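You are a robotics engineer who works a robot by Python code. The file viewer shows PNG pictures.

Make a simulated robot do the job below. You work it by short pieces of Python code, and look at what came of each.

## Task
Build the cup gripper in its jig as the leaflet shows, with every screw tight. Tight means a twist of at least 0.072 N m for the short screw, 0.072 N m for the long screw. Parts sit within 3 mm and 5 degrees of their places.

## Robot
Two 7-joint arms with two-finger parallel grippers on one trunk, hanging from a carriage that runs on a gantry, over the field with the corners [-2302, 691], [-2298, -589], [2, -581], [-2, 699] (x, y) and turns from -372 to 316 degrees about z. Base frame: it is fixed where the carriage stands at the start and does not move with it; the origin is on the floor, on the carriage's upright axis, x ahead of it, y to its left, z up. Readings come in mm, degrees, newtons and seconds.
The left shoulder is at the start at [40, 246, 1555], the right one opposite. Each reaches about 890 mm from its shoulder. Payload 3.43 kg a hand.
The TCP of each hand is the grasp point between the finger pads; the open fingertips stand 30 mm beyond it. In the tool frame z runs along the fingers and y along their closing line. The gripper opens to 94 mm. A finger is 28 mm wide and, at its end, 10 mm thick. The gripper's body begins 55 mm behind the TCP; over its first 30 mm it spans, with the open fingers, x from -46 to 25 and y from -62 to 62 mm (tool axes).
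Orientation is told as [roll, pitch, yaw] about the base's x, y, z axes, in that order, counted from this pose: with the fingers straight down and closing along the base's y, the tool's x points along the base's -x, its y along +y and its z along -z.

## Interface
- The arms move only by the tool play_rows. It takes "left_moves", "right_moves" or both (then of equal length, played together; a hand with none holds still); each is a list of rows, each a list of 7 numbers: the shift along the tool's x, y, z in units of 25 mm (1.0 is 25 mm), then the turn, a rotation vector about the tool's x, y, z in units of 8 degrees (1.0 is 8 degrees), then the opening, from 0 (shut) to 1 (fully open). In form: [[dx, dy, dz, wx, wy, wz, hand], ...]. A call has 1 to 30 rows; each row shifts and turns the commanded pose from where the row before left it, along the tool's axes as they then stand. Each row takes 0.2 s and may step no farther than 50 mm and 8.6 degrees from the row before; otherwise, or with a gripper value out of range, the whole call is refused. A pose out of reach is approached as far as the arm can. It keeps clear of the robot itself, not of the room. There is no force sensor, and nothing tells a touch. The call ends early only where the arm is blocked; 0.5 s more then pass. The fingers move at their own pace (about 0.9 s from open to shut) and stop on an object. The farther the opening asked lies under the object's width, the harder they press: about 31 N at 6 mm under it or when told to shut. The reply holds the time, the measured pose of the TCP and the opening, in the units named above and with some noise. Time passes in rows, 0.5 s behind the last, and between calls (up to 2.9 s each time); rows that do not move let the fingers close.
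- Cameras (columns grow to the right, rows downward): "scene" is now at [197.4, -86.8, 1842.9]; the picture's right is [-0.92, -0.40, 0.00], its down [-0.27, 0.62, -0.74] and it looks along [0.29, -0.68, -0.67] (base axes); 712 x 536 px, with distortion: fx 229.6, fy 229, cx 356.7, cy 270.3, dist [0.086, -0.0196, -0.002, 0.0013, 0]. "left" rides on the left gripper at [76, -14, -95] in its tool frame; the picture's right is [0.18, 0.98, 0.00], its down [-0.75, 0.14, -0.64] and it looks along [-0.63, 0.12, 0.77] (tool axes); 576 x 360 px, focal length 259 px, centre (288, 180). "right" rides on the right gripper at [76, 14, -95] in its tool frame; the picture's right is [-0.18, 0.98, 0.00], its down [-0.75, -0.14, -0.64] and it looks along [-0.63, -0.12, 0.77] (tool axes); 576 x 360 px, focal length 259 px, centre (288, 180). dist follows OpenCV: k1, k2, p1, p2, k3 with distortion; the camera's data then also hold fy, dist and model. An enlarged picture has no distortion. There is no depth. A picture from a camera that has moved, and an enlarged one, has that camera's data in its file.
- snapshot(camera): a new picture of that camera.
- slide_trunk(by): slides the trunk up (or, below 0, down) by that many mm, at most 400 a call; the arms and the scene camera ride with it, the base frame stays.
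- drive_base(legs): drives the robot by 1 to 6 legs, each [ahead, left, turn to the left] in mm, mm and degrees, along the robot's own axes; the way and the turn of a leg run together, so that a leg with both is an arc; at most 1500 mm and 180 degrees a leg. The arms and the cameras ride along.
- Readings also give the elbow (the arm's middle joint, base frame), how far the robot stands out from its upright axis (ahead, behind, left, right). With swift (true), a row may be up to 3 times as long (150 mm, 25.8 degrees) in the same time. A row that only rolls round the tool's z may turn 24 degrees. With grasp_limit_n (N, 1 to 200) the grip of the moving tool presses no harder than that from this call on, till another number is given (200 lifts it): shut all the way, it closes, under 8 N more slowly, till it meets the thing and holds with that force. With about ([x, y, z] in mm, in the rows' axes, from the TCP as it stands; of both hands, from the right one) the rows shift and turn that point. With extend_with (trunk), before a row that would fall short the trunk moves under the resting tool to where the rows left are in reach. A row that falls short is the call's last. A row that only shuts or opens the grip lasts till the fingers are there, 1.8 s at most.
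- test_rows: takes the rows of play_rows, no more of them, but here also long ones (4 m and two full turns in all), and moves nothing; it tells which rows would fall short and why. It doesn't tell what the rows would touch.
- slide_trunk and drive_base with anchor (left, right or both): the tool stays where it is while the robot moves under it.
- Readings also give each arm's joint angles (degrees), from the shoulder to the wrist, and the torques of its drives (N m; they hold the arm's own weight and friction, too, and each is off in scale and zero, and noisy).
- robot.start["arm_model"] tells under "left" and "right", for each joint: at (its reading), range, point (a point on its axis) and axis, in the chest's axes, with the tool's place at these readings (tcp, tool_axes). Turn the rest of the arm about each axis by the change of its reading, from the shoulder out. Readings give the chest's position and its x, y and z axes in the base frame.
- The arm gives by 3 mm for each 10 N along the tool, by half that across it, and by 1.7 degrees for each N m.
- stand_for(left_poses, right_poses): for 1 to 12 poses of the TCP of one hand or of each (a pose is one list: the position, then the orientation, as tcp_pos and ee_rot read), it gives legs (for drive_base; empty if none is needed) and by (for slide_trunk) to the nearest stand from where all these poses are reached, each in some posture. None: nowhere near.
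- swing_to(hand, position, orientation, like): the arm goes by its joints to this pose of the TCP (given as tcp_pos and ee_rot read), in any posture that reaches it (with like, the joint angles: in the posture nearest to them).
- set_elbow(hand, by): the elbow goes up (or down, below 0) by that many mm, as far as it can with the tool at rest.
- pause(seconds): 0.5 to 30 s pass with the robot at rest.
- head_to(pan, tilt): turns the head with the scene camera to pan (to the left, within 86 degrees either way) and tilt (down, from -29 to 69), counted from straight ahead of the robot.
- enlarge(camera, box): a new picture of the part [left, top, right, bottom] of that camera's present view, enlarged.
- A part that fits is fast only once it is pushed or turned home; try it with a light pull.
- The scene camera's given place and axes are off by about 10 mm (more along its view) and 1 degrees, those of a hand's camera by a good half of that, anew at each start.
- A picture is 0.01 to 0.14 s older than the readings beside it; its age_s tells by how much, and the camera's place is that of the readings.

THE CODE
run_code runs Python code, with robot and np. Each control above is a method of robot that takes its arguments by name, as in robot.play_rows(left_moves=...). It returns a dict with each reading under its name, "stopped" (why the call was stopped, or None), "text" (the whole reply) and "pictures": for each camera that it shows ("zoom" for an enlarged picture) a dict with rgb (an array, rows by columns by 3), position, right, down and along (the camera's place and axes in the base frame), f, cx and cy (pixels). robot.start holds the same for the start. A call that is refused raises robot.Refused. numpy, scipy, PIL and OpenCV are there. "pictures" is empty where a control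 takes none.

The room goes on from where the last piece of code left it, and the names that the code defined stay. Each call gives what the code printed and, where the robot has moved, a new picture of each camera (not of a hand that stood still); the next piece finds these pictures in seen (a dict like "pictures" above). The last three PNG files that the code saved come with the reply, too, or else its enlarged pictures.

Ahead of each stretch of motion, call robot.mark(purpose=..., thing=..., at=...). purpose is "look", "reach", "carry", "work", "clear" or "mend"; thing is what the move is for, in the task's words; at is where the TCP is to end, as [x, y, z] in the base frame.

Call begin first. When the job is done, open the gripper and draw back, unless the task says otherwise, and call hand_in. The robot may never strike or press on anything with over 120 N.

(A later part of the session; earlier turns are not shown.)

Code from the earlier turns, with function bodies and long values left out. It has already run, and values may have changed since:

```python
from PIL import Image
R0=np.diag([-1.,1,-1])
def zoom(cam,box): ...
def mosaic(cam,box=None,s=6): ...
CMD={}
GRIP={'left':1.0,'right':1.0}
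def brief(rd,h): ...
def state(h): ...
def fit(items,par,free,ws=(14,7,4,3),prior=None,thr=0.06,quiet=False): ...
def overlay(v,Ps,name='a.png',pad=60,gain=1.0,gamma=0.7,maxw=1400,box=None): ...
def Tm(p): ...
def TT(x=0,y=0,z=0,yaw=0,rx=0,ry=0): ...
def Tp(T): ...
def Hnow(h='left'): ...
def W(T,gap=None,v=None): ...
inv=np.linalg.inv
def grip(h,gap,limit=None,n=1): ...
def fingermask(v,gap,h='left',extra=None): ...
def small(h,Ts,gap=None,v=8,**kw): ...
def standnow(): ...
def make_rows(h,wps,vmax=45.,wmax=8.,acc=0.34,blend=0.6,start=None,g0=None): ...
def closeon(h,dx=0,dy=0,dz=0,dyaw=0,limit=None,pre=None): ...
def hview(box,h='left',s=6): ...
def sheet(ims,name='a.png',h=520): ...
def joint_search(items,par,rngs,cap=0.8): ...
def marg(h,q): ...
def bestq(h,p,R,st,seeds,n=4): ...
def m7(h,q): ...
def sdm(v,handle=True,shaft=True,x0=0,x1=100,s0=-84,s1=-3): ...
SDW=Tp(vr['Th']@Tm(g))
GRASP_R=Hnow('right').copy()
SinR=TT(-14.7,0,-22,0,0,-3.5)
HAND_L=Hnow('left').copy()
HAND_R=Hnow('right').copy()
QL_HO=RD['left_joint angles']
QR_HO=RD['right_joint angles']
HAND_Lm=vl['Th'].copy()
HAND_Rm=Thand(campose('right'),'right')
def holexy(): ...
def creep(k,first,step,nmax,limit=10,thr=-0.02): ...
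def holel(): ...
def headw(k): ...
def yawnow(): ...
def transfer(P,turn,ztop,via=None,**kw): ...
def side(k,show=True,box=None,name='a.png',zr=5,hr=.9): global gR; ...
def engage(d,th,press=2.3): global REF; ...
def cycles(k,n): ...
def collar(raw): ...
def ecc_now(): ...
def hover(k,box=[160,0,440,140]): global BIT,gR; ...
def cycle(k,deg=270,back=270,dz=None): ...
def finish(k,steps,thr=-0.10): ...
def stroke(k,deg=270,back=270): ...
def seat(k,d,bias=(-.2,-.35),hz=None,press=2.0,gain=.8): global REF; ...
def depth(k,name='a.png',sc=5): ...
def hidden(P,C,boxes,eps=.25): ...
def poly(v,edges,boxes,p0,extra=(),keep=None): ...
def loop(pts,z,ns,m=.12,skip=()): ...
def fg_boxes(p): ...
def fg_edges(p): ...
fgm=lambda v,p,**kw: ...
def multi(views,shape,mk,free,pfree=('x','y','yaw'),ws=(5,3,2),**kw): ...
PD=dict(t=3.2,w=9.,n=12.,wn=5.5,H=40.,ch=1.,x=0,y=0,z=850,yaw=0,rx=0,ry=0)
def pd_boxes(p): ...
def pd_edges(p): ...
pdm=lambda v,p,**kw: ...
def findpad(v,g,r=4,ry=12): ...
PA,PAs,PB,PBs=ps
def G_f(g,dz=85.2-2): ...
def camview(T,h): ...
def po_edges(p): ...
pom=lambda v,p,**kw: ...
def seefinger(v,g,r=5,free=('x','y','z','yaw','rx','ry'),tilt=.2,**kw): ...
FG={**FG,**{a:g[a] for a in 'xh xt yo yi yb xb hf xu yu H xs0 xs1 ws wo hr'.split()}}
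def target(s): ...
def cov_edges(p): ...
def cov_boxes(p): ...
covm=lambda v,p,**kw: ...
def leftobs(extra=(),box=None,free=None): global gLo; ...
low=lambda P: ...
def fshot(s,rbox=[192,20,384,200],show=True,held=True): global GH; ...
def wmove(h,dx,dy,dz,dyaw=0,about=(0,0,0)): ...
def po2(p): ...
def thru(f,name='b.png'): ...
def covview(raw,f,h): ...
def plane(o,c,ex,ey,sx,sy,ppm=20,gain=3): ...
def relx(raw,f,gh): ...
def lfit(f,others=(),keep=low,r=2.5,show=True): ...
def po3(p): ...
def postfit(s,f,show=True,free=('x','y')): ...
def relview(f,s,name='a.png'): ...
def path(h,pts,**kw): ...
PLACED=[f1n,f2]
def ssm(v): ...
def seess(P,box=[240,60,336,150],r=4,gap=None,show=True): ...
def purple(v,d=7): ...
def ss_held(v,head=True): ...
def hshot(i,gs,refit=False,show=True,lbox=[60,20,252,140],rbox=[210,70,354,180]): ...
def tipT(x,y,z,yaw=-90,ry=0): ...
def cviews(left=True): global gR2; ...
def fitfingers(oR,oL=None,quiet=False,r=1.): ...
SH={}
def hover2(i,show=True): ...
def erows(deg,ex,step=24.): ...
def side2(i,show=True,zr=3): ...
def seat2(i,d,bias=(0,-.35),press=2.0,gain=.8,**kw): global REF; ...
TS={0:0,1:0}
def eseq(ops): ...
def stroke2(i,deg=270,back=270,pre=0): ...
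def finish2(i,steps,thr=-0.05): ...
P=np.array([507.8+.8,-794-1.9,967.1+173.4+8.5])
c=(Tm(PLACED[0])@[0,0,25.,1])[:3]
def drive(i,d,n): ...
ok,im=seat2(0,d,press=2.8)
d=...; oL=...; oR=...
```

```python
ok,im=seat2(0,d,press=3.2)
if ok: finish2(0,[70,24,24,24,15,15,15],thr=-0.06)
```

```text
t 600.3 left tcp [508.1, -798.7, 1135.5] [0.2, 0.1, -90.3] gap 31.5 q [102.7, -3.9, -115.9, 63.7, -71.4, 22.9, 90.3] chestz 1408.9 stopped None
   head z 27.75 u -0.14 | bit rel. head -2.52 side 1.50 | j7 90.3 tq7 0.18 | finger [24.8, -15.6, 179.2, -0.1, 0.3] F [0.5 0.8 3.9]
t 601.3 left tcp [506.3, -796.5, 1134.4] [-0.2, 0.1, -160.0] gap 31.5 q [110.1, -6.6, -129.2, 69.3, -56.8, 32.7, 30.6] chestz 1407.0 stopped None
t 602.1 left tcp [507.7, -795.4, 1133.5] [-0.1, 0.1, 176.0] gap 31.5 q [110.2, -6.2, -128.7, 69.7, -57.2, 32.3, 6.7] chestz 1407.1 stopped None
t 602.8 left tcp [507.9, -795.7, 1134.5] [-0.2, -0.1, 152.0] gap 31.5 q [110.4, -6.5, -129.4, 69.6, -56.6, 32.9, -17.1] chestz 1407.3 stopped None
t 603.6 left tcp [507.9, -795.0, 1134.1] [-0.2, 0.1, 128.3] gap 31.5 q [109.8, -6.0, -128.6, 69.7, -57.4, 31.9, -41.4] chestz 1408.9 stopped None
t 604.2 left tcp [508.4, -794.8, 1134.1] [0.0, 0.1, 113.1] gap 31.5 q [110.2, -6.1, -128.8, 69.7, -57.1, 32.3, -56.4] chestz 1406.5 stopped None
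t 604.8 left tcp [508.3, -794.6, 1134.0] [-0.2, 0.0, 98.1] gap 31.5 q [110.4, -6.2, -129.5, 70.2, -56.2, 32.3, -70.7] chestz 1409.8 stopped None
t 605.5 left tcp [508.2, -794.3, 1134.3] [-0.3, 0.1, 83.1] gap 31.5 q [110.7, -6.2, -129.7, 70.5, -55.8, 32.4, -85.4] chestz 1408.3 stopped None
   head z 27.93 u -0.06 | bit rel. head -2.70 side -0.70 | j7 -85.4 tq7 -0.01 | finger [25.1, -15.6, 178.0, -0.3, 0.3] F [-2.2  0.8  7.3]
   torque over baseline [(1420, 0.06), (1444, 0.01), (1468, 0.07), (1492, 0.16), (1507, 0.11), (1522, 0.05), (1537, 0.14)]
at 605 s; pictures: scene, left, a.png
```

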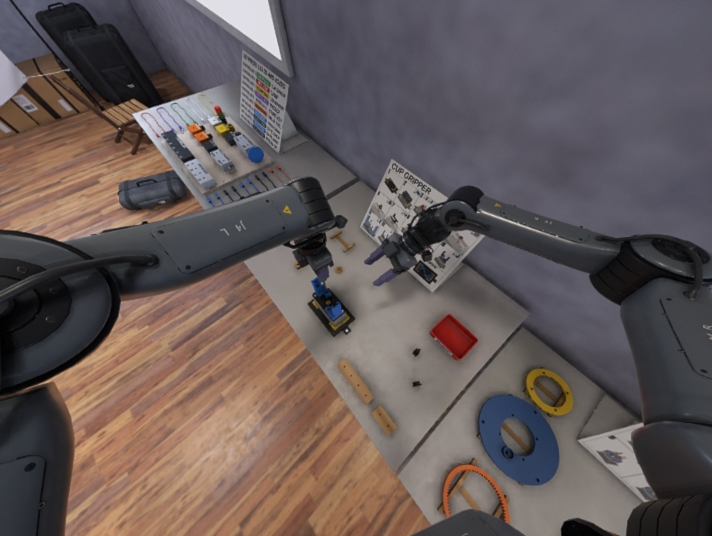

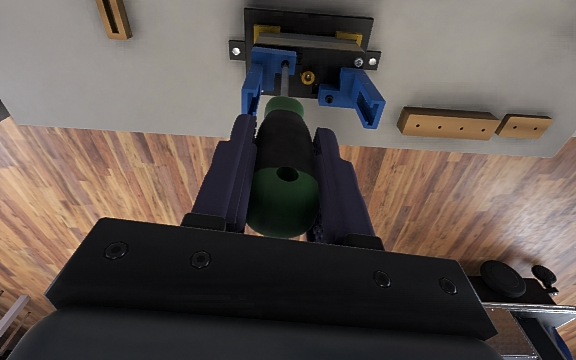

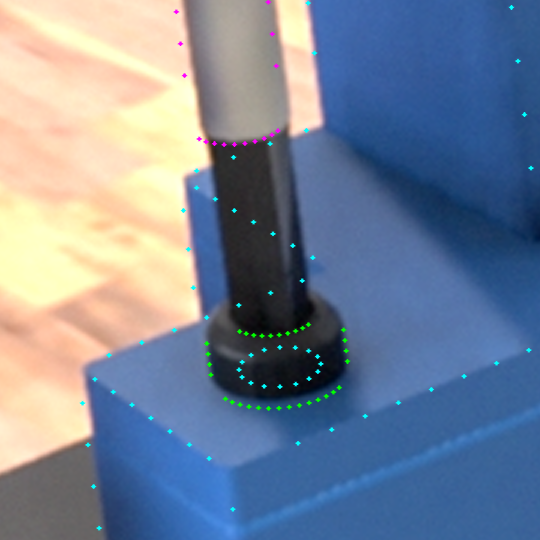

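```python
L=finish2(0,[8,7],thr=-0.07)
z1=zoom('left',[268,45,304,85]);Image.fromarray(np.clip(255*(z1['rgb']/255*3)**.7,0,255).astype(np.uint8)).crop((200,110,380,260)).resize((900,750),Image.BICUBIC).save('b.png')
```

```text
t 606.1 left tcp [508.7, -794.5, 1134.3] [-0.2, -0.1, 75.0] gap 31.5 q [110.3, -6.1, -129.2, 70.0, -56.6, 32.3, -94.2] chestz 1407.9 stopped None
t 606.7 left tcp [508.5, -794.6, 1134.3] [-0.3, -0.2, 68.0] gap 31.5 q [110.2, -6.0, -128.9, 70.0, -56.9, 32.0, -101.3] chestz 1407.8 stopped None
   head z 27.88 u -0.21 | bit rel. head -2.64 side -0.50 | j7 -101.3 tq7 -0.10 | finger [24.7, -15.7, 178.5, 0.0, -0.0] F [-1.   0.8  6. ]
   torque over baseline [(1545, 0.07), (1552, 0.23)]
at 607 s; pictures: scene, left, a.png, b.png
```

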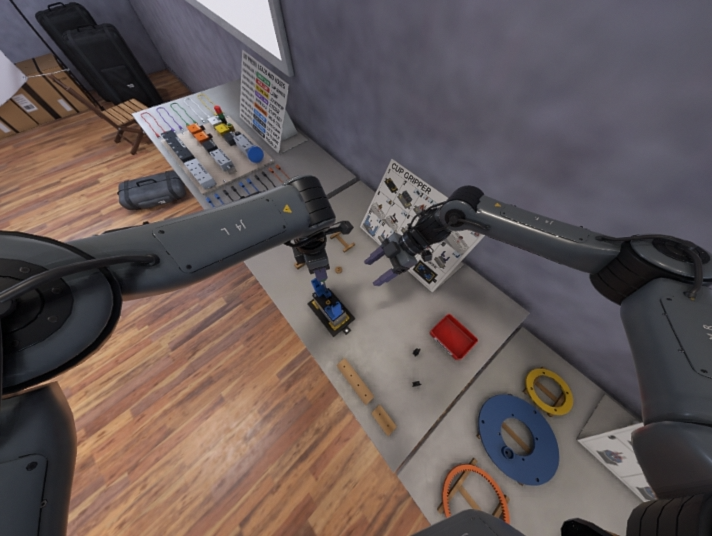

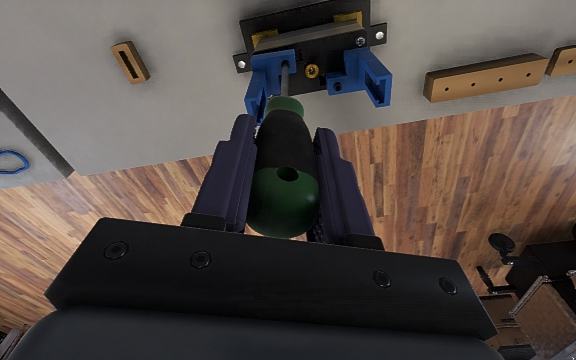

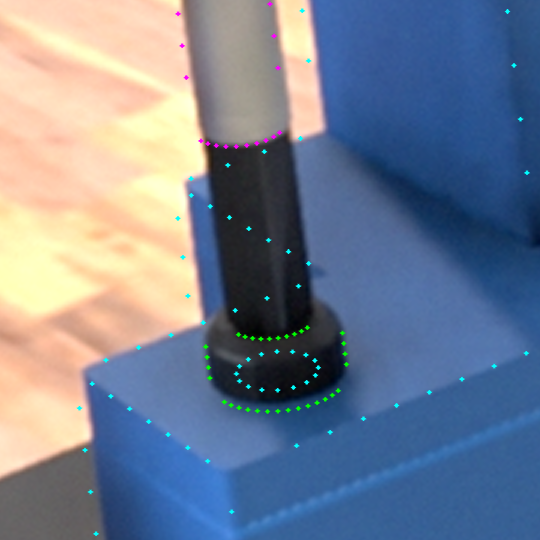

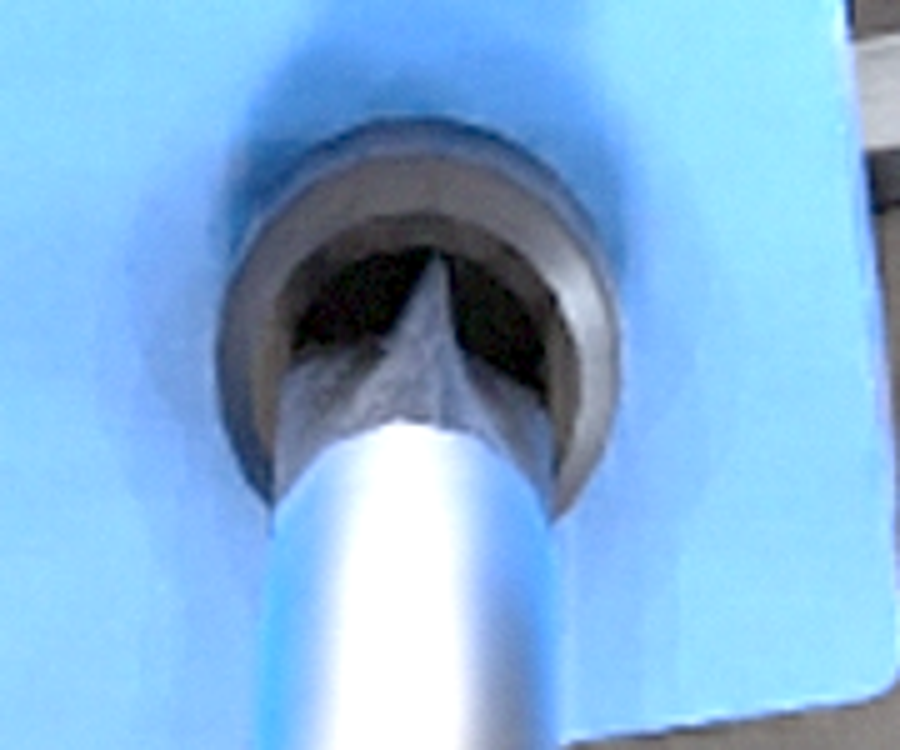

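```python
r3=lambda d:{k:round(v,2) for k,v in d.items()}
print('SinR',r3(Tp(SinR) if not isinstance(SinR,dict) else SinR));S_=Tm(SinR) if isinstance(SinR,dict) else SinR
print('in left then',r3(Tp(inv(HAND_Lm)@HAND_Rm@S_)));print((inv(HAND_Lm)@HAND_Rm@S_).round(3))
print('Lm',r3(Tp(HAND_Lm)),'Rm',r3(Tp(HAND_Rm)));print('GRASP_R',r3(Tp(GRASP_R)),'SDW',r3(SDW if isinstance(SDW,dict) else Tp(SDW)))
print('tip at HO',(HAND_L@[-1.9,0,-174,1]).round(0),'axis',HAND_L[:3,2].round(2),'right axis',HAND_R[:3,2].round(2))
for h,T,q in (('left',HAND_L,QL_HO),('right',HAND_R,QR_HO),('right',HAND_R@TT(0,0,80),QR_HO),('right',GRASP_R,[90,30,-115,80,-60,20,120])):
    b=bestq(h,T[:3,3],T[:3,:3]@R0,standnow(),[np.array(q,float)],0);print(h,None if b is None else (round(marg(h,b)),b.round(0)))
```

```text
SinR {'x': -14.7, 'y': 0.0, 'z': -22.0, 'rx': 0.0, 'ry': -3.5, 'yaw': 0.0}
in left then {'x': 3.19, 'y': -0.69, 'z': -69.99, 'rx': -71.72, 'ry': -89.35, 'yaw': -116.73}
[[ -0.01  -0.15   0.99   3.19]
 [ -0.01  -0.99  -0.15  -0.69]
 [  1.    -0.01   0.   -69.99]
 [  0.     0.     0.     1.  ]]
Lm {'x': 402.1, 'y': -823.49, 'z': 1111.63, 'rx': -9.31, 'ry': -44.05, 'yaw': -107.51} Rm {'x': 373.89, 'y': -870.95, 'z': 1090.5, 'rx': 0.39, 'ry': -41.48, 'yaw': 60.14}
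GRASP_R {'x': 406.12, 'y': -1065.66, 'z': 884.0, 'rx': 0.0, 'ry': 0.0, 'yaw': -12.42} SDW {'x': 391.66, 'y': -1062.4, 'z': 862.2, 'rx': 0.0, 'ry': -2.8, 'yaw': -12.17}
tip at HO [ 340. -930.  989.    1.] axis [0.36 0.61 0.71] right axis [-0.33 -0.57  0.75]
left (46, array([  84.,   23., -100.,   94.,  -38.,   14.,   74.]))
right (34, array([ 68.,  57., -82., 110., -48.,   7.,  57.]))
right (29, array([ 75.,  66., -81., 115., -53.,  15.,  59.]))
right (30, array([  75.,   28., -117.,   55.,  -54.,    7.,  113.]))
at 607 s; pictures: none, as the robot has not moved
```

```python
PRE=HAND_R@TT(0,0,70)
robot.mark(purpose='carry',thing='screwdriver, to the right hand',at=[float(x) for x in HAND_L[:3,3]])
p0=CMD['left'][0];y0=yawnow()
wl=[((p0[0],p0[1],p0[2]+9),y0,None,5),((p0[0]-1,p0[1]-3,p0[2]+24),y0+20,None,15),((505,-815,1162),y0+75,None,20),((500,-835,1165),y0+130,None,20),((492,-850,1165),y0+185,None,20),W(HAND_L,None,18)]
rl,pl_=make_rows('left',wl,wmax=23.,acc=.5,blend=.4);rr,pr=make_rows('right',[W(PRE,64,20)])
n=len(rl);rr=[[0,0,0,0,0,0,GRIP['right']]]*2+rr;rr+=[[0,0,0,0,0,0,GRIP['right']]]*(n-len(rr));print(n,len(rr))
t=robot.test_rows(left_moves=rl,right_moves=rr)['text'];print(t[:200])
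print([( (p+R[:,2]*174).round(0).tolist()) for p,R in pl_])
if 'every row is in reach' in t:
    RD=robot.play_rows(left_moves=rl,right_moves=rr,swift=True);CMD['left'],CMD['right']=pl_[-1],pr[-1];brief(RD,'left');brief(RD,'right')
```

```text
17 17
every row is in reach
[[512.0, -796.0, 960.0], [512.0, -796.0, 966.0], [511.0, -798.0, 977.0], [509.0, -803.0, 984.0], [507.0, -810.0, 986.0], [504.0, -817.0, 988.0], [502.0, -825.0, 990.0], [500.0, -834.0, 991.0], [497.0, -840.0, 991.0], [494.0, -847.0, 991.0], [480.0, -857.0, 987.0], [454.0, -873.0, 982.0], [428.0, -888.0, 979.0], [402.0, -902.0, 979.0], [377.0, -915.0, 981.0], [352.0, -927.0, 987.0], [340.0, -932.0, 990.0]]
t 610.5 left tcp [399.9, -824.3, 1113.0] [-8.7, -44.2, -108.1] gap 31.5 q [81.6, 23.4, -96.6, 93.6, -41.1, 13.3, 72.3] chestz 1408.0 stopped None
t 610.5 right tcp [354.5, -907.8, 1141.9] [0.2, -41.8, 59.8] gap 64.1 q [70.8, 64.1, -77.5, 113.8, -54.0, 13.8, 58.1] chestz 1408.0 stopped None
at 611 s; pictures: scene, right, left
```

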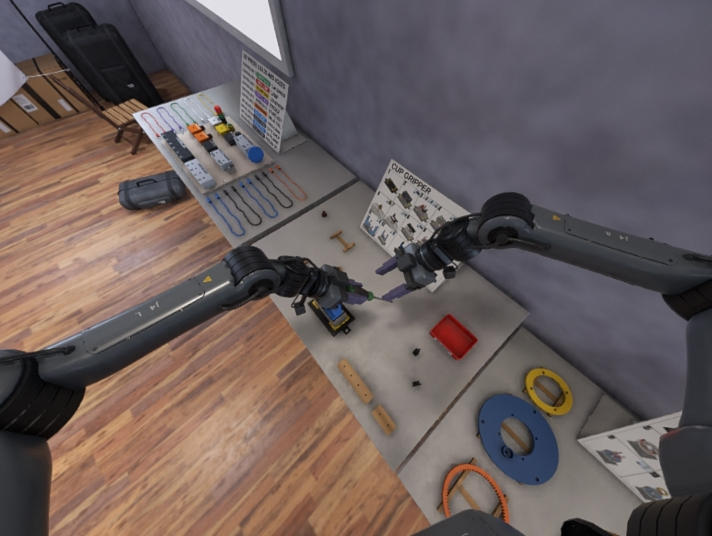

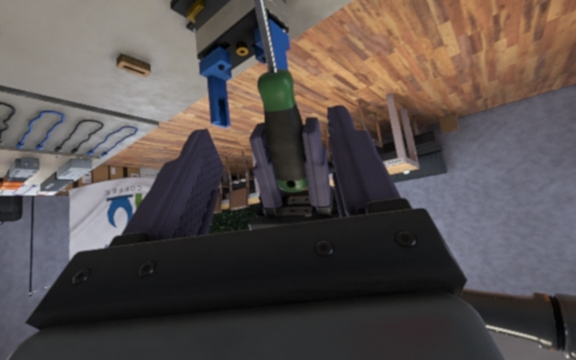

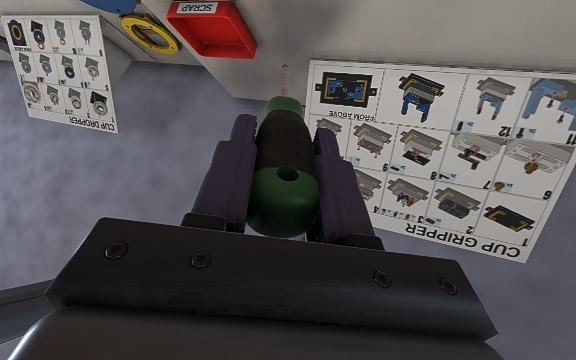

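```python
lf3=mosaic('left',[380,62,530,135]);im=np.clip(255*(lf3['rgb'][::-1,::-1]/255*1.5)**.6,0,255).astype(np.uint8);Image.fromarray(im).resize((1800,876),Image.LANCZOS).save('b.png')
v=hview([220,0,364,200],'right');wl_=hview([250,50,320,130],'left')
SL=TT(-1.0,0,-70.5)@inv(TT(*Tp(inv(HAND_Lm)@HAND_Rm@S_).__class__({}).values()) ) if False else None
X=inv(HAND_Lm)@HAND_Rm@S_
g0=dict(Tp(inv(v['Th'])@wl_['Th']@X));g0['rx']=0;print(r3(g0))
m=sdm(v,x1=40);g=joint_search([(v,m)],g0,dict(x=(4,1),y=(6,.5),z=(4,1),yaw=(2,1)));g=fit([(v,m)],g,['x','y','z','yaw','ry'],ws=(6,4,3),prior=dict(ry=1,z=3))
overlay(v,m(g),'a.png',gain=1.6,maxw=1100);print('want',r3(Tp(S_)));E=Tm(g)@inv(S_);print(r3(Tp(E)))
```

```text
{'x': -16.01, 'y': 1.99, 'z': -87.45, 'rx': 0, 'ry': -3.2, 'yaw': 0.2}
fit: n 26 of 60 inl 23 med 0.34 x=-17.36(0.38) y=2.88(0.08) z=-90.62(0.71) yaw=-0.21(0.09) ry=-3.21(0.33)
want {'x': -14.7, 'y': 0.0, 'z': -22.0, 'rx': 0.0, 'ry': -3.5, 'yaw': 0.0}
{'x': -2.55, 'y': 2.83, 'z': -68.7, 'rx': 0.0, 'ry': 0.29, 'yaw': -0.21}
at 611 s; pictures: b.png, a.png
```

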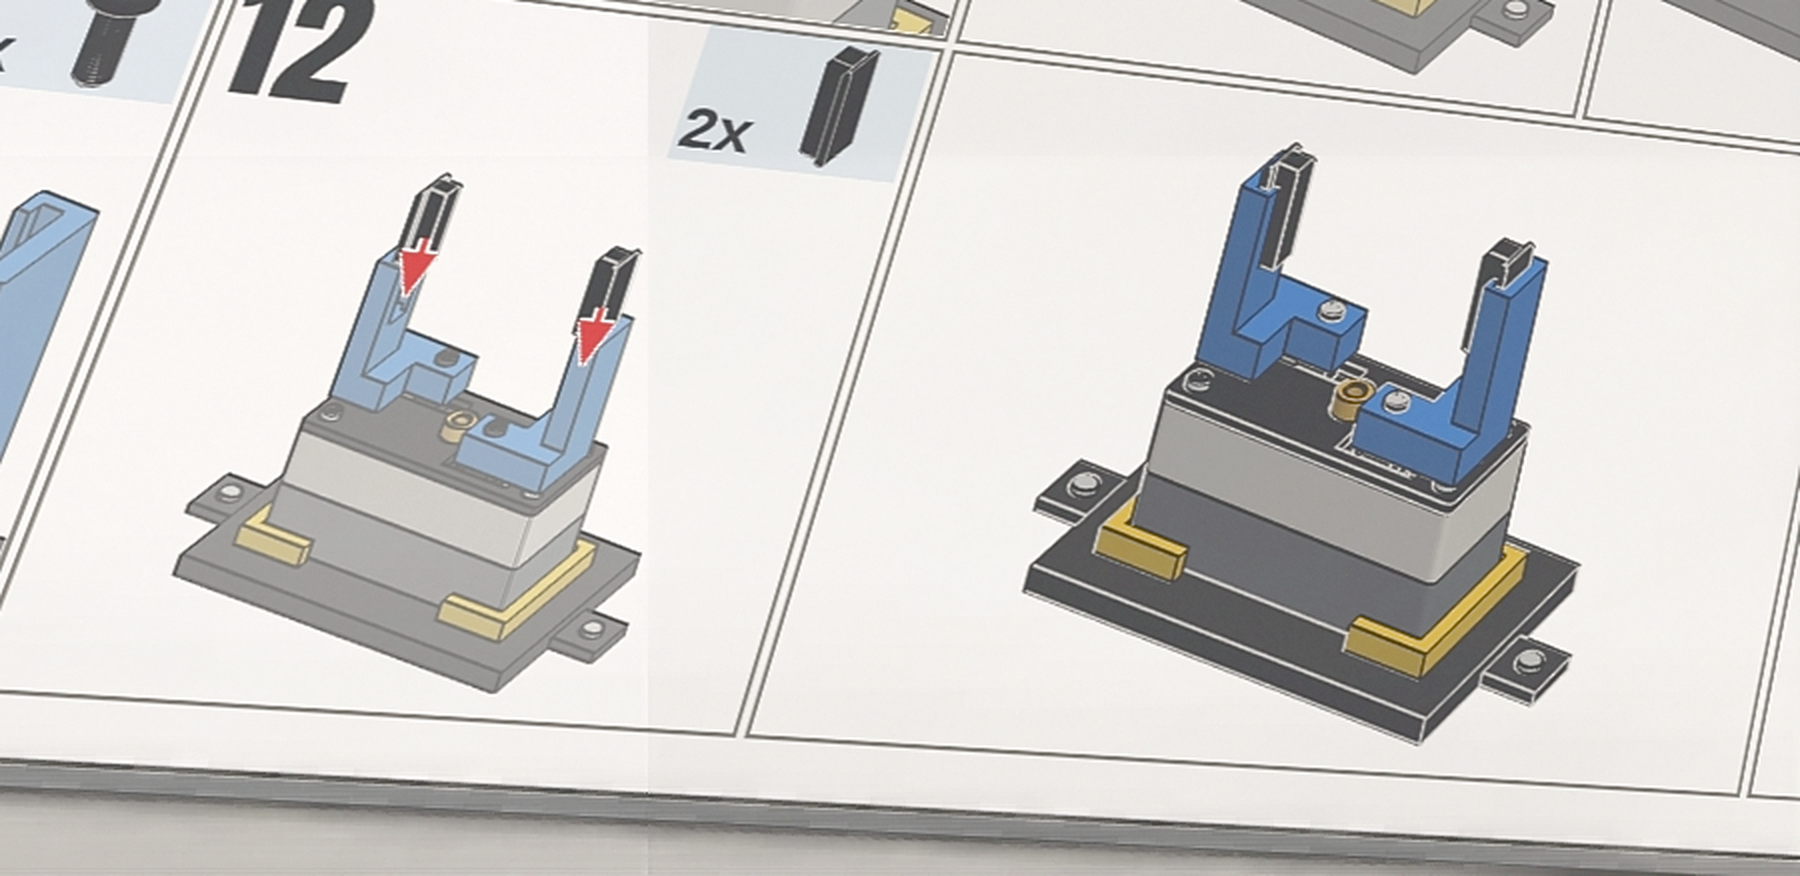

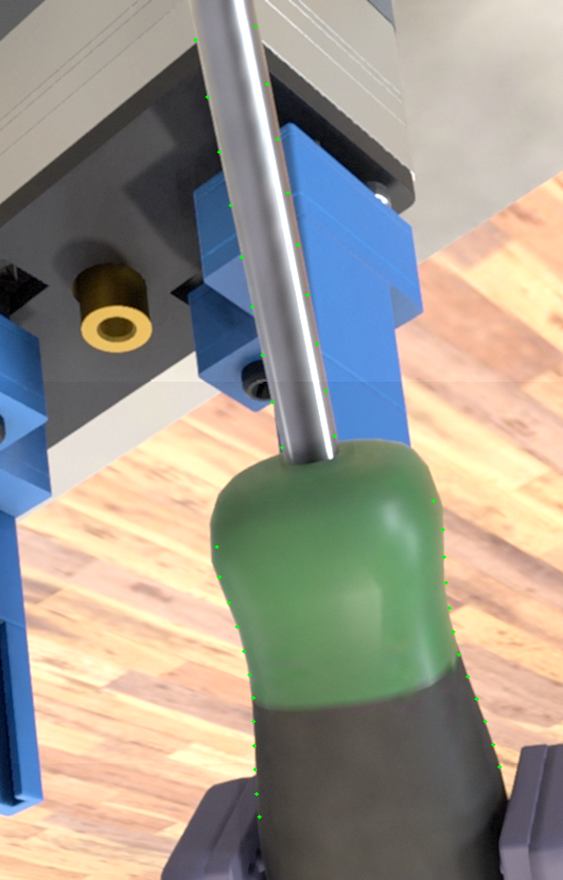

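```python
Tg=Hnow('right')@TT(-2.3,2.7,-68.3)
robot.mark(purpose='reach',thing='screwdriver',at=[float(x) for x in Tg[:3,3]])
small('right',[Tg@TT(0,0,35),Tg],gap=42,v=14)
v=hview([200,20,364,200],'right');v['mask']=fingermask(v,42)
m=sdm(v,x1=30);g=joint_search([(v,m)],dict(Tp(S_)),dict(x=(4,1),y=(3,.4),z=(4,1)));g=fit([(v,m)],g,['x','y','z','yaw'],ws=(6,4,3),prior=dict(z=3))
overlay(v,m(g),'a.png',gain=1.6,maxw=1100,pad=150);print(r3(Tp(Tm(g)@inv(S_))))
```

```text
t 612.1 right tcp [376.4, -867.8, 1089.7] [0.2, -41.8, 59.8] gap 42.3 q [65.8, 56.6, -79.9, 110.0, -49.4, 7.0, 56.7] chestz 1408.0 stopped None
fit: n 14 of 52 inl 13 med 0.37 x=-14.97(0.40) y=1.63(0.12) z=-22.27(0.53) yaw=-0.16(0.08)
{'x': -0.27, 'y': 1.59, 'z': -0.27, 'rx': 0.0, 'ry': 0.0, 'yaw': -0.16}
at 612 s; pictures: scene, right, a.png
```

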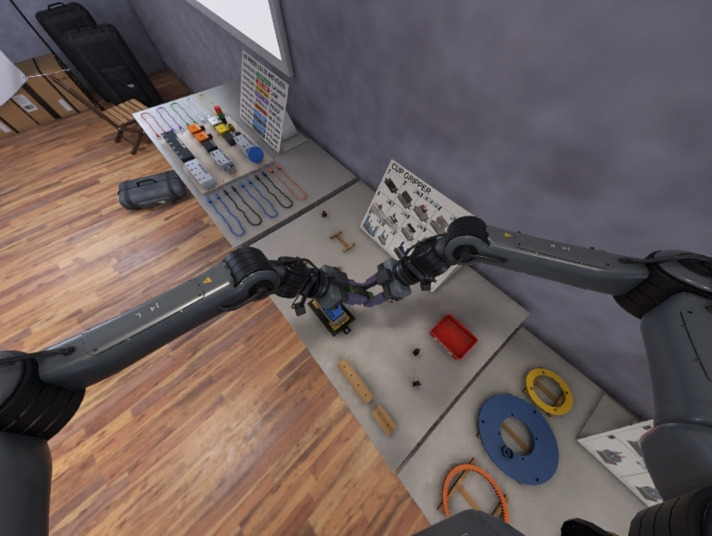

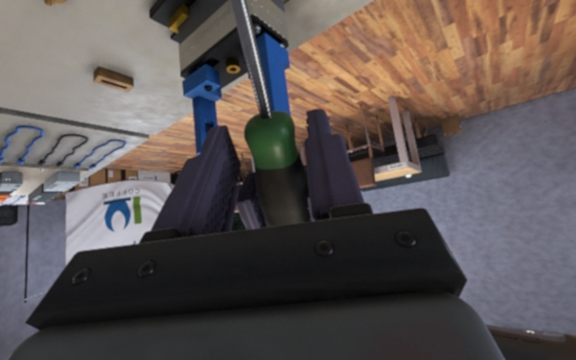

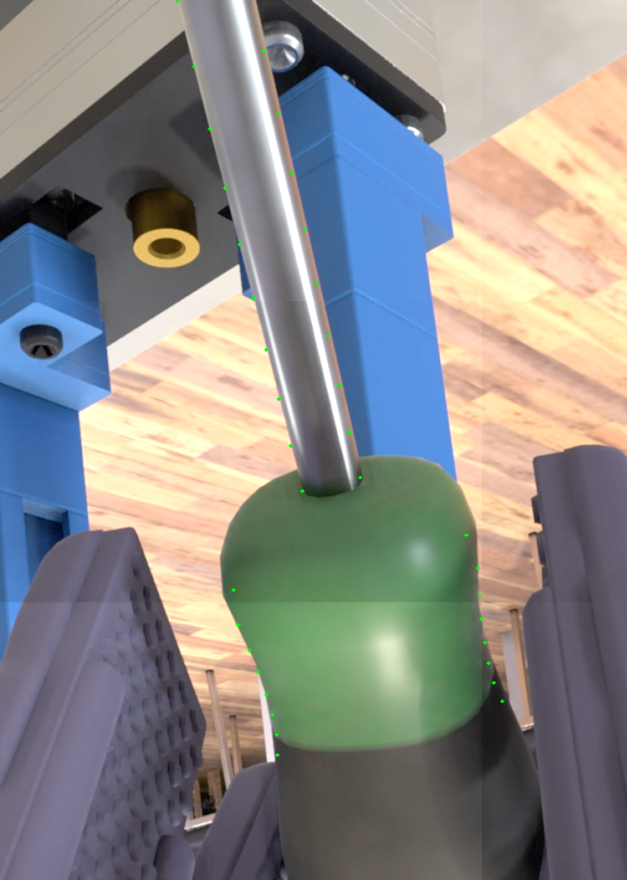

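```python
closeon('right',0,1.3,0,0,limit=200);print(RD['right_finger_gap'])
if 25<RD['right_finger_gap']<31:
    robot.mark(purpose='clear',thing='screwdriver, by the left hand',at=[float(x) for x in (Hnow('left')@TT(0,0,80))[:3,3]])
    grip('left',54)
    v=hview([200,20,364,200],'right');v['mask']=fingermask(v,28)
    m=sdm(v,x1=8);g=joint_search([(v,m)],dict(g,y=0),dict(y=(2,.4),yaw=(1,.5)));g=fit([(v,m)],g,['y','yaw'],ws=(6,4,3));overlay(v,m(g),'a.png',gain=1.6,maxw=1000,pad=200)
```

```text
t 613.1 right tcp [373.1, -867.5, 1089.7] [0.2, -41.8, 59.8] gap 27.6 q [65.7, 56.9, -79.8, 110.5, -49.4, 6.8, 56.9] chestz 1408.0 stopped None
27.6
t 613.9 left tcp [399.8, -823.6, 1113.1] [-8.9, -44.2, -107.6] gap 54.3 q [81.4, 23.6, -96.5, 93.8, -40.9, 13.1, 72.4] chestz 1408.0 stopped None
fit: n 11 of 38 inl 9 med 0.24 y=0.40(0.06) yaw=-0.17(0.13)
at 614 s; pictures: scene, right, left, a.png
```

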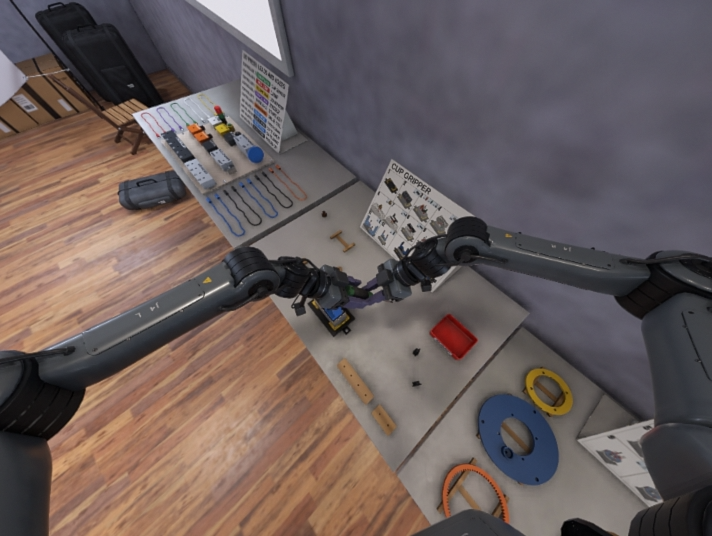

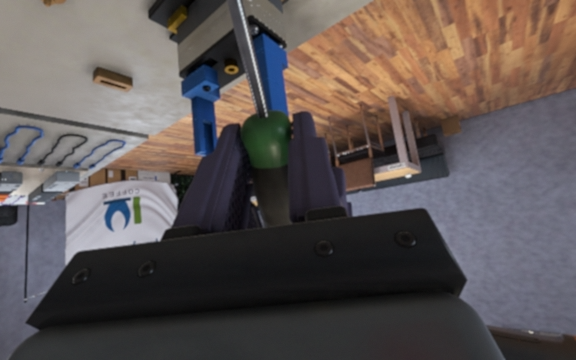

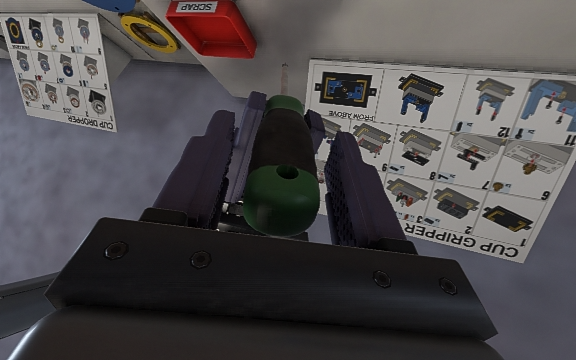

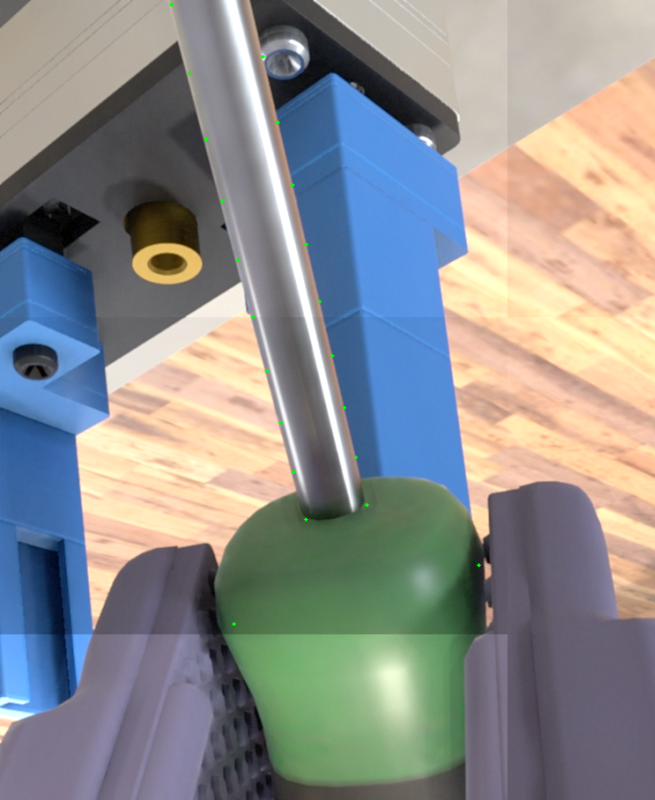

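```python
import inspect
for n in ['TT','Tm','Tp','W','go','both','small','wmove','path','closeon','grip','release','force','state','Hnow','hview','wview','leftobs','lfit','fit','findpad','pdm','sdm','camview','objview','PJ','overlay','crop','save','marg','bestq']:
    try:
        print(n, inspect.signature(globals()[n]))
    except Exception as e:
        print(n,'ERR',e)
print(state())
print(r3(Tp(Hnow('left'))), r3(Tp(Hnow('right'))))
print(r3(Tp(GRASP_R)), r3(Tp(SDW)), r3(Tp(SinR)))
```

```text
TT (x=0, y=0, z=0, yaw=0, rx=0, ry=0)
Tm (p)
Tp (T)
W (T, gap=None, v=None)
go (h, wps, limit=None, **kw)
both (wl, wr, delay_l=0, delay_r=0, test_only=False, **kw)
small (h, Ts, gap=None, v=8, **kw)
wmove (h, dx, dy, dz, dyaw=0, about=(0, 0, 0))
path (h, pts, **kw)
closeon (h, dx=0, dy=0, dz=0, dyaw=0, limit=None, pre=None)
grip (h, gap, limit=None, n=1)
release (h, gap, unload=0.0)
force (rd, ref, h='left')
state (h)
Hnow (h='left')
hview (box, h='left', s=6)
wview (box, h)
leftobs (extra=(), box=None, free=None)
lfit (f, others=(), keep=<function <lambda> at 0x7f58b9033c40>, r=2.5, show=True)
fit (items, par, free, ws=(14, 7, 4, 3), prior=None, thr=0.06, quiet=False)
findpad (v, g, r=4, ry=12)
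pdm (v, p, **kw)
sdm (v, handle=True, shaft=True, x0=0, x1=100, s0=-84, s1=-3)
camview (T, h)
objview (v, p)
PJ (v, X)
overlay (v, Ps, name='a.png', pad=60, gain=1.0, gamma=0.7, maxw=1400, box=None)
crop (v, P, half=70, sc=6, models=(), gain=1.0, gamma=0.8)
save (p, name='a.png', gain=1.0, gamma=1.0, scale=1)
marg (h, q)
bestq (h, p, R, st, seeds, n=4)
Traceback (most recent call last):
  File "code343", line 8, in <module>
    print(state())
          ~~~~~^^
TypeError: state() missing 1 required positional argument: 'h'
at 614 s; pictures: none, as the robot has not moved
```

```python
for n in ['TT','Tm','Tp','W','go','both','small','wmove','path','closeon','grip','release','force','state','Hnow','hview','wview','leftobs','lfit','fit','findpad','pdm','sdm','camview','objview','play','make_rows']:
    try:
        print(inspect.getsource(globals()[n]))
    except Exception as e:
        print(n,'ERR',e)
print(r3(Tp(Hnow('left'))), r3(Tp(Hnow('right'))))
print(r3(Tp(GRASP_R)), r3(Tp(SDW)), r3(Tp(SinR)))
```

```text
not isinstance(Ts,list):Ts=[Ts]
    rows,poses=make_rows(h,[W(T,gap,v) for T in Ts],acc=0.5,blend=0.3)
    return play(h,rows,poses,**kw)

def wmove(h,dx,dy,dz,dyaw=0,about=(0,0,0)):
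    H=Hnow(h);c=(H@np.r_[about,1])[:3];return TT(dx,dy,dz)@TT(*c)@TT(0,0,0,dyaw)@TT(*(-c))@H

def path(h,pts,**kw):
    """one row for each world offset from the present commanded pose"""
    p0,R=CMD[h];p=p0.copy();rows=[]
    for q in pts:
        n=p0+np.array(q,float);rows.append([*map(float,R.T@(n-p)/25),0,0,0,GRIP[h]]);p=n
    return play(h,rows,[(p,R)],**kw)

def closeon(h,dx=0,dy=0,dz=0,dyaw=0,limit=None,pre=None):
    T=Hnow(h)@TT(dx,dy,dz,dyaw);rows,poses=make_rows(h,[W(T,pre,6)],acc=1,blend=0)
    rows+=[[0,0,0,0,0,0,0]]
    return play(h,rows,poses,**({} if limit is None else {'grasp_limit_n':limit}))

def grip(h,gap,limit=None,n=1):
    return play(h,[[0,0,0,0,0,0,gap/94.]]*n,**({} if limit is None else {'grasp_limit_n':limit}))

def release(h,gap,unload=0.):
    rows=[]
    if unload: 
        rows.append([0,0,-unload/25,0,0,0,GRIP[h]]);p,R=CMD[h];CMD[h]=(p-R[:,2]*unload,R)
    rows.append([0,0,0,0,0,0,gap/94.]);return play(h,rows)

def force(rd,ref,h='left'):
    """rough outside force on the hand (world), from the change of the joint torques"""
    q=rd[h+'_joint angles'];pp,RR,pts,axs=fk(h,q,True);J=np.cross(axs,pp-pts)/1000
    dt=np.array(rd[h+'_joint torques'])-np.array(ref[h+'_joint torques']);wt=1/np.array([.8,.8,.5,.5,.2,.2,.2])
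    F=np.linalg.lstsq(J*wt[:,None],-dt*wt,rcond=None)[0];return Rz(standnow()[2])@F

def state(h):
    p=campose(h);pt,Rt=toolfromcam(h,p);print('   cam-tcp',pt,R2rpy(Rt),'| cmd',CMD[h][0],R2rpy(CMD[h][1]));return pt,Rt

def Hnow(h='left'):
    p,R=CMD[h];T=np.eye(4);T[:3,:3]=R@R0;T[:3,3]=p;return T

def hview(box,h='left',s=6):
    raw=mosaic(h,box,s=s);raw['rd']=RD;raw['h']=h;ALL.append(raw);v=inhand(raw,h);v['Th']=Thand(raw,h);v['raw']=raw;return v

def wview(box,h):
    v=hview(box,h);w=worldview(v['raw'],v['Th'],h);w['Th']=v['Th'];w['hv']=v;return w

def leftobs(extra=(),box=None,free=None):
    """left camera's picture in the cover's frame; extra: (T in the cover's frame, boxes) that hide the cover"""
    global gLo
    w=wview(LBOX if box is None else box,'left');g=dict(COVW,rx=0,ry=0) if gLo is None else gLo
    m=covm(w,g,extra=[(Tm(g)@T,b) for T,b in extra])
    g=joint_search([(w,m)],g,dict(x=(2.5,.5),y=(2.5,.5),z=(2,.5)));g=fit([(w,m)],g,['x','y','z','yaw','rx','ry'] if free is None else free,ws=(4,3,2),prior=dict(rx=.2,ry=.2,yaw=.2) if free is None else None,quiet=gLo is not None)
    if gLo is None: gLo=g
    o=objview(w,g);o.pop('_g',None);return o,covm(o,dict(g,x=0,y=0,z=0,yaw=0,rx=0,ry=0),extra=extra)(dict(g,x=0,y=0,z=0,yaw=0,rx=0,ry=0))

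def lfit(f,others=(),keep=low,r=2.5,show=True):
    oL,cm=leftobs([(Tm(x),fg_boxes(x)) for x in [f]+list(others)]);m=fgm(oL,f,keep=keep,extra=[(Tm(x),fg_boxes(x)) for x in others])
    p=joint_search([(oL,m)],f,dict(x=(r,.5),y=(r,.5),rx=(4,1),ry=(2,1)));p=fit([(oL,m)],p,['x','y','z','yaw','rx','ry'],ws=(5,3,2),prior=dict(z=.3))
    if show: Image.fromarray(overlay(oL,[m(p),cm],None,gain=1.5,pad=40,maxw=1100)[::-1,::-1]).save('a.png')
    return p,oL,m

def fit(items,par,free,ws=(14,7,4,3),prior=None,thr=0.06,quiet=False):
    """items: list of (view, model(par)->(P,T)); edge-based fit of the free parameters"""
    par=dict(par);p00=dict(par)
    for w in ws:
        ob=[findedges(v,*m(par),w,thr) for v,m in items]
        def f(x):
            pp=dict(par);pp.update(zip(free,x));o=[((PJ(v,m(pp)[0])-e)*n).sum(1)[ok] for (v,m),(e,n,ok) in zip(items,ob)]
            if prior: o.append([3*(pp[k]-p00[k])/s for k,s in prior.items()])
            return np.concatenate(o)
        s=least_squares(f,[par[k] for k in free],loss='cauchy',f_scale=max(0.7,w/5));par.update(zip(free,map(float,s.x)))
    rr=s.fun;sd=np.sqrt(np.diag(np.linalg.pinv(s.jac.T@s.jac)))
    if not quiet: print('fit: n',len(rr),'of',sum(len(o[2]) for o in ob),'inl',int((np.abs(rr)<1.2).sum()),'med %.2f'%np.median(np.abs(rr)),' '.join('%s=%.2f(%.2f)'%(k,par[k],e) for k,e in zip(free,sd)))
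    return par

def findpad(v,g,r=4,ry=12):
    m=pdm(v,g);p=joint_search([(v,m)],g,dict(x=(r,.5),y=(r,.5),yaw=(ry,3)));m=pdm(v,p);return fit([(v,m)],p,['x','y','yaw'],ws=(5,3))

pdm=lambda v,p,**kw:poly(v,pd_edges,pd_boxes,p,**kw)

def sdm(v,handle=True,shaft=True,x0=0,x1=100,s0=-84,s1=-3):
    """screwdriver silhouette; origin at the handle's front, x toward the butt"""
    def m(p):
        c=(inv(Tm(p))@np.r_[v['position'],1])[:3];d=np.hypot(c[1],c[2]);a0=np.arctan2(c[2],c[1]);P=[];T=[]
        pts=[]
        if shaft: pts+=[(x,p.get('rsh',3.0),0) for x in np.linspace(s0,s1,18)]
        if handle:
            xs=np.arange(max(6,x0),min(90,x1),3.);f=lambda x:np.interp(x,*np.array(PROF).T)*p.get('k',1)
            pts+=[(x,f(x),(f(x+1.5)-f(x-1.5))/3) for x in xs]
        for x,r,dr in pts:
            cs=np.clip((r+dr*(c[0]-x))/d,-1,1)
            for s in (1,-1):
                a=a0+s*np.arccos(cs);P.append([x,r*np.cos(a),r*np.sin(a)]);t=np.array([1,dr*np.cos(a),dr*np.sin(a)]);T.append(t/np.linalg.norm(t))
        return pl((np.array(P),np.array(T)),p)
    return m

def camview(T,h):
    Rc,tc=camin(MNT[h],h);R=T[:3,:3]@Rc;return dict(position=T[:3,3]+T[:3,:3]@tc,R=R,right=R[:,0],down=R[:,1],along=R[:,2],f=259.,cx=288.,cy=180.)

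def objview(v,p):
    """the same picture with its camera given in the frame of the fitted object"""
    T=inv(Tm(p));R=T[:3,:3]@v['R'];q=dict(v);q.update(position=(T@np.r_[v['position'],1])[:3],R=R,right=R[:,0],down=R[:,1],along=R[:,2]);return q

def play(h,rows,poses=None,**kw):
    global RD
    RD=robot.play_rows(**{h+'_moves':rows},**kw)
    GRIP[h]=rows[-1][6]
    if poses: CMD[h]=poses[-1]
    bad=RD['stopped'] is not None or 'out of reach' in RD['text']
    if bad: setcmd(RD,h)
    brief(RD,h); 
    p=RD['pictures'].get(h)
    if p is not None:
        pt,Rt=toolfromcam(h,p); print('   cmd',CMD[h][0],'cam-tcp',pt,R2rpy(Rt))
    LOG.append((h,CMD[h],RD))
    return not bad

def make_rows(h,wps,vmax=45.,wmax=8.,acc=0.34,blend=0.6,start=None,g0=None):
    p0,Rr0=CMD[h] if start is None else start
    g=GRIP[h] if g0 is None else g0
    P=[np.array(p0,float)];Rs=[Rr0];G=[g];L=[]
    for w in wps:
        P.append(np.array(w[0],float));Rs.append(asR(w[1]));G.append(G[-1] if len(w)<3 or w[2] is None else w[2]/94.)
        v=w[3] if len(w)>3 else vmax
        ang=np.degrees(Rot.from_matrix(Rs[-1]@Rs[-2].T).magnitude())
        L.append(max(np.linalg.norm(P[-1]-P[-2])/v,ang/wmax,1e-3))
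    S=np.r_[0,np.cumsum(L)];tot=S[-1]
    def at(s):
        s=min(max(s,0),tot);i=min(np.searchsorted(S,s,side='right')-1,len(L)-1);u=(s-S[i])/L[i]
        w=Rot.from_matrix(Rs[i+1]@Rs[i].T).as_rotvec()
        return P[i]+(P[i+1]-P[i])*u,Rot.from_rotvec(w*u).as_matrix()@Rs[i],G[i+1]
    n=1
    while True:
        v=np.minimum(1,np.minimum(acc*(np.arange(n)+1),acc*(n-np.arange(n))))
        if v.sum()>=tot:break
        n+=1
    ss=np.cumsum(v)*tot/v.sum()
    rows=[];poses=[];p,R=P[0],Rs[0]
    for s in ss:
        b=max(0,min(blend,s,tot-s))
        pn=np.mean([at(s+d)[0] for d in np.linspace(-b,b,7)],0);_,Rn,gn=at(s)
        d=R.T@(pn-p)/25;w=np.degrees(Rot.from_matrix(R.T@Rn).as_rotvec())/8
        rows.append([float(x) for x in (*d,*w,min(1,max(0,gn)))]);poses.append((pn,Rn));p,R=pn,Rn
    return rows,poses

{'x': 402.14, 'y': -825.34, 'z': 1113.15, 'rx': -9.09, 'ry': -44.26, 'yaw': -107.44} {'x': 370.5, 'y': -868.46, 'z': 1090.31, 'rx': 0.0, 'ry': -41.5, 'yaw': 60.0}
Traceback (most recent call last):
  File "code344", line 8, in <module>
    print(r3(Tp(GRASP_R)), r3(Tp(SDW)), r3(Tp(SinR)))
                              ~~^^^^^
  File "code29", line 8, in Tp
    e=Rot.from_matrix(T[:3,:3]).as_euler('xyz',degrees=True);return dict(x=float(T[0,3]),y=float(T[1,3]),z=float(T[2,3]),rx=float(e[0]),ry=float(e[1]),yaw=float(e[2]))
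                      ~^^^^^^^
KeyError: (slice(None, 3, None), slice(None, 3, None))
at 614 s; pictures: none, as the robot has not moved
```

```python
print(GRASP_R if isinstance(GRASP_R,dict) else r3(Tp(GRASP_R)))
print(SDW, SinR if isinstance(SinR,dict) else r3(Tp(SinR)), S_ if isinstance(S_,dict) else r3(Tp(S_)))
print(PA,PB,PD,FG)
```

```text
{'x': 406.12, 'y': -1065.66, 'z': 884.0, 'rx': 0.0, 'ry': 0.0, 'yaw': -12.42}
{'x': 391.66111630154677, 'y': -1062.4009713385308, 'z': 862.1974411424051, 'rx': 0.0001919289400518888, 'ry': -2.799924798481595, 'yaw': -12.166345144811991} {'x': -14.7, 'y': 0.0, 'z': -22.0, 'rx': 0.0, 'ry': -3.5, 'yaw': 0.0} {'x': -14.7, 'y': 0.0, 'z': -22.0, 'rx': 0.0, 'ry': -3.5, 'yaw': 0.0}
{'t': 3.032309282556044, 'w': 9.426024249088655, 'n': 12.199297107890263, 'wn': 5.977884043195724, 'H': 50.27910735803945, 'ch': 3.5, 'x': 121.42019515489409, 'y': -834.560779050931, 'z': 850, 'yaw': -31.46123676295689, 'rx': 0, 'ry': 0} {'t': 3.032309282556044, 'w': 9.426024249088655, 'n': 12.199297107890263, 'wn': 5.977884043195724, 'H': 50.27910735803945, 'ch': 3.5, 'x': 182.8587196339988, 'y': -908.2551639622922, 'z': 850, 'yaw': 18.050367431057175, 'rx': 0, 'ry': 0} {'t': 3.8, 'w': 9.0, 'n': 13.0, 'wn': 5.5, 'H': 49.5, 'ch': 3.5, 'x': 0, 'y': 0, 'z': 850, 'yaw': 0, 'rx': 0, 'ry': 0} {'xh': -33.70241001453884, 'xt': 9.913161661861325, 'yo': 9.012319212630313, 'yi': -8.940662956662557, 'yb': -28.070191851181285, 'xb': -10.218770558774128, 'hf': 18.027304732009487, 'xu': -22.610339102608236, 'yu': -2.3201948015737965, 'H': 85.23559358670181, 'xs0': -29.17540703990028, 'xs1': -24.66302656505187, 'ws': 9.809217724645194, 'wo': 6.139488767321621, 'zs': 48, 'hr': 2.6421511476331347, 'x': 131.29543791886775, 'y': -788.2191216662123, 'z': 850, 'yaw': -138.89944747244888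, 'rx': 0, 'ry': 0}
at 614 s; pictures: none, as the robot has not moved
```

```python
ps=[robot.snapshot(camera=c)['pictures'][c] for c in ['scene','left','right']]
for p,n in zip(ps,['a','b','c']):
    Image.fromarray(p['rgb']).resize((p['rgb'].shape[1]*2,p['rgb'].shape[0]*2),Image.LANCZOS).save(n+'.png')
```

```text
at 614 s; pictures: a.png, b.png, c.png
```

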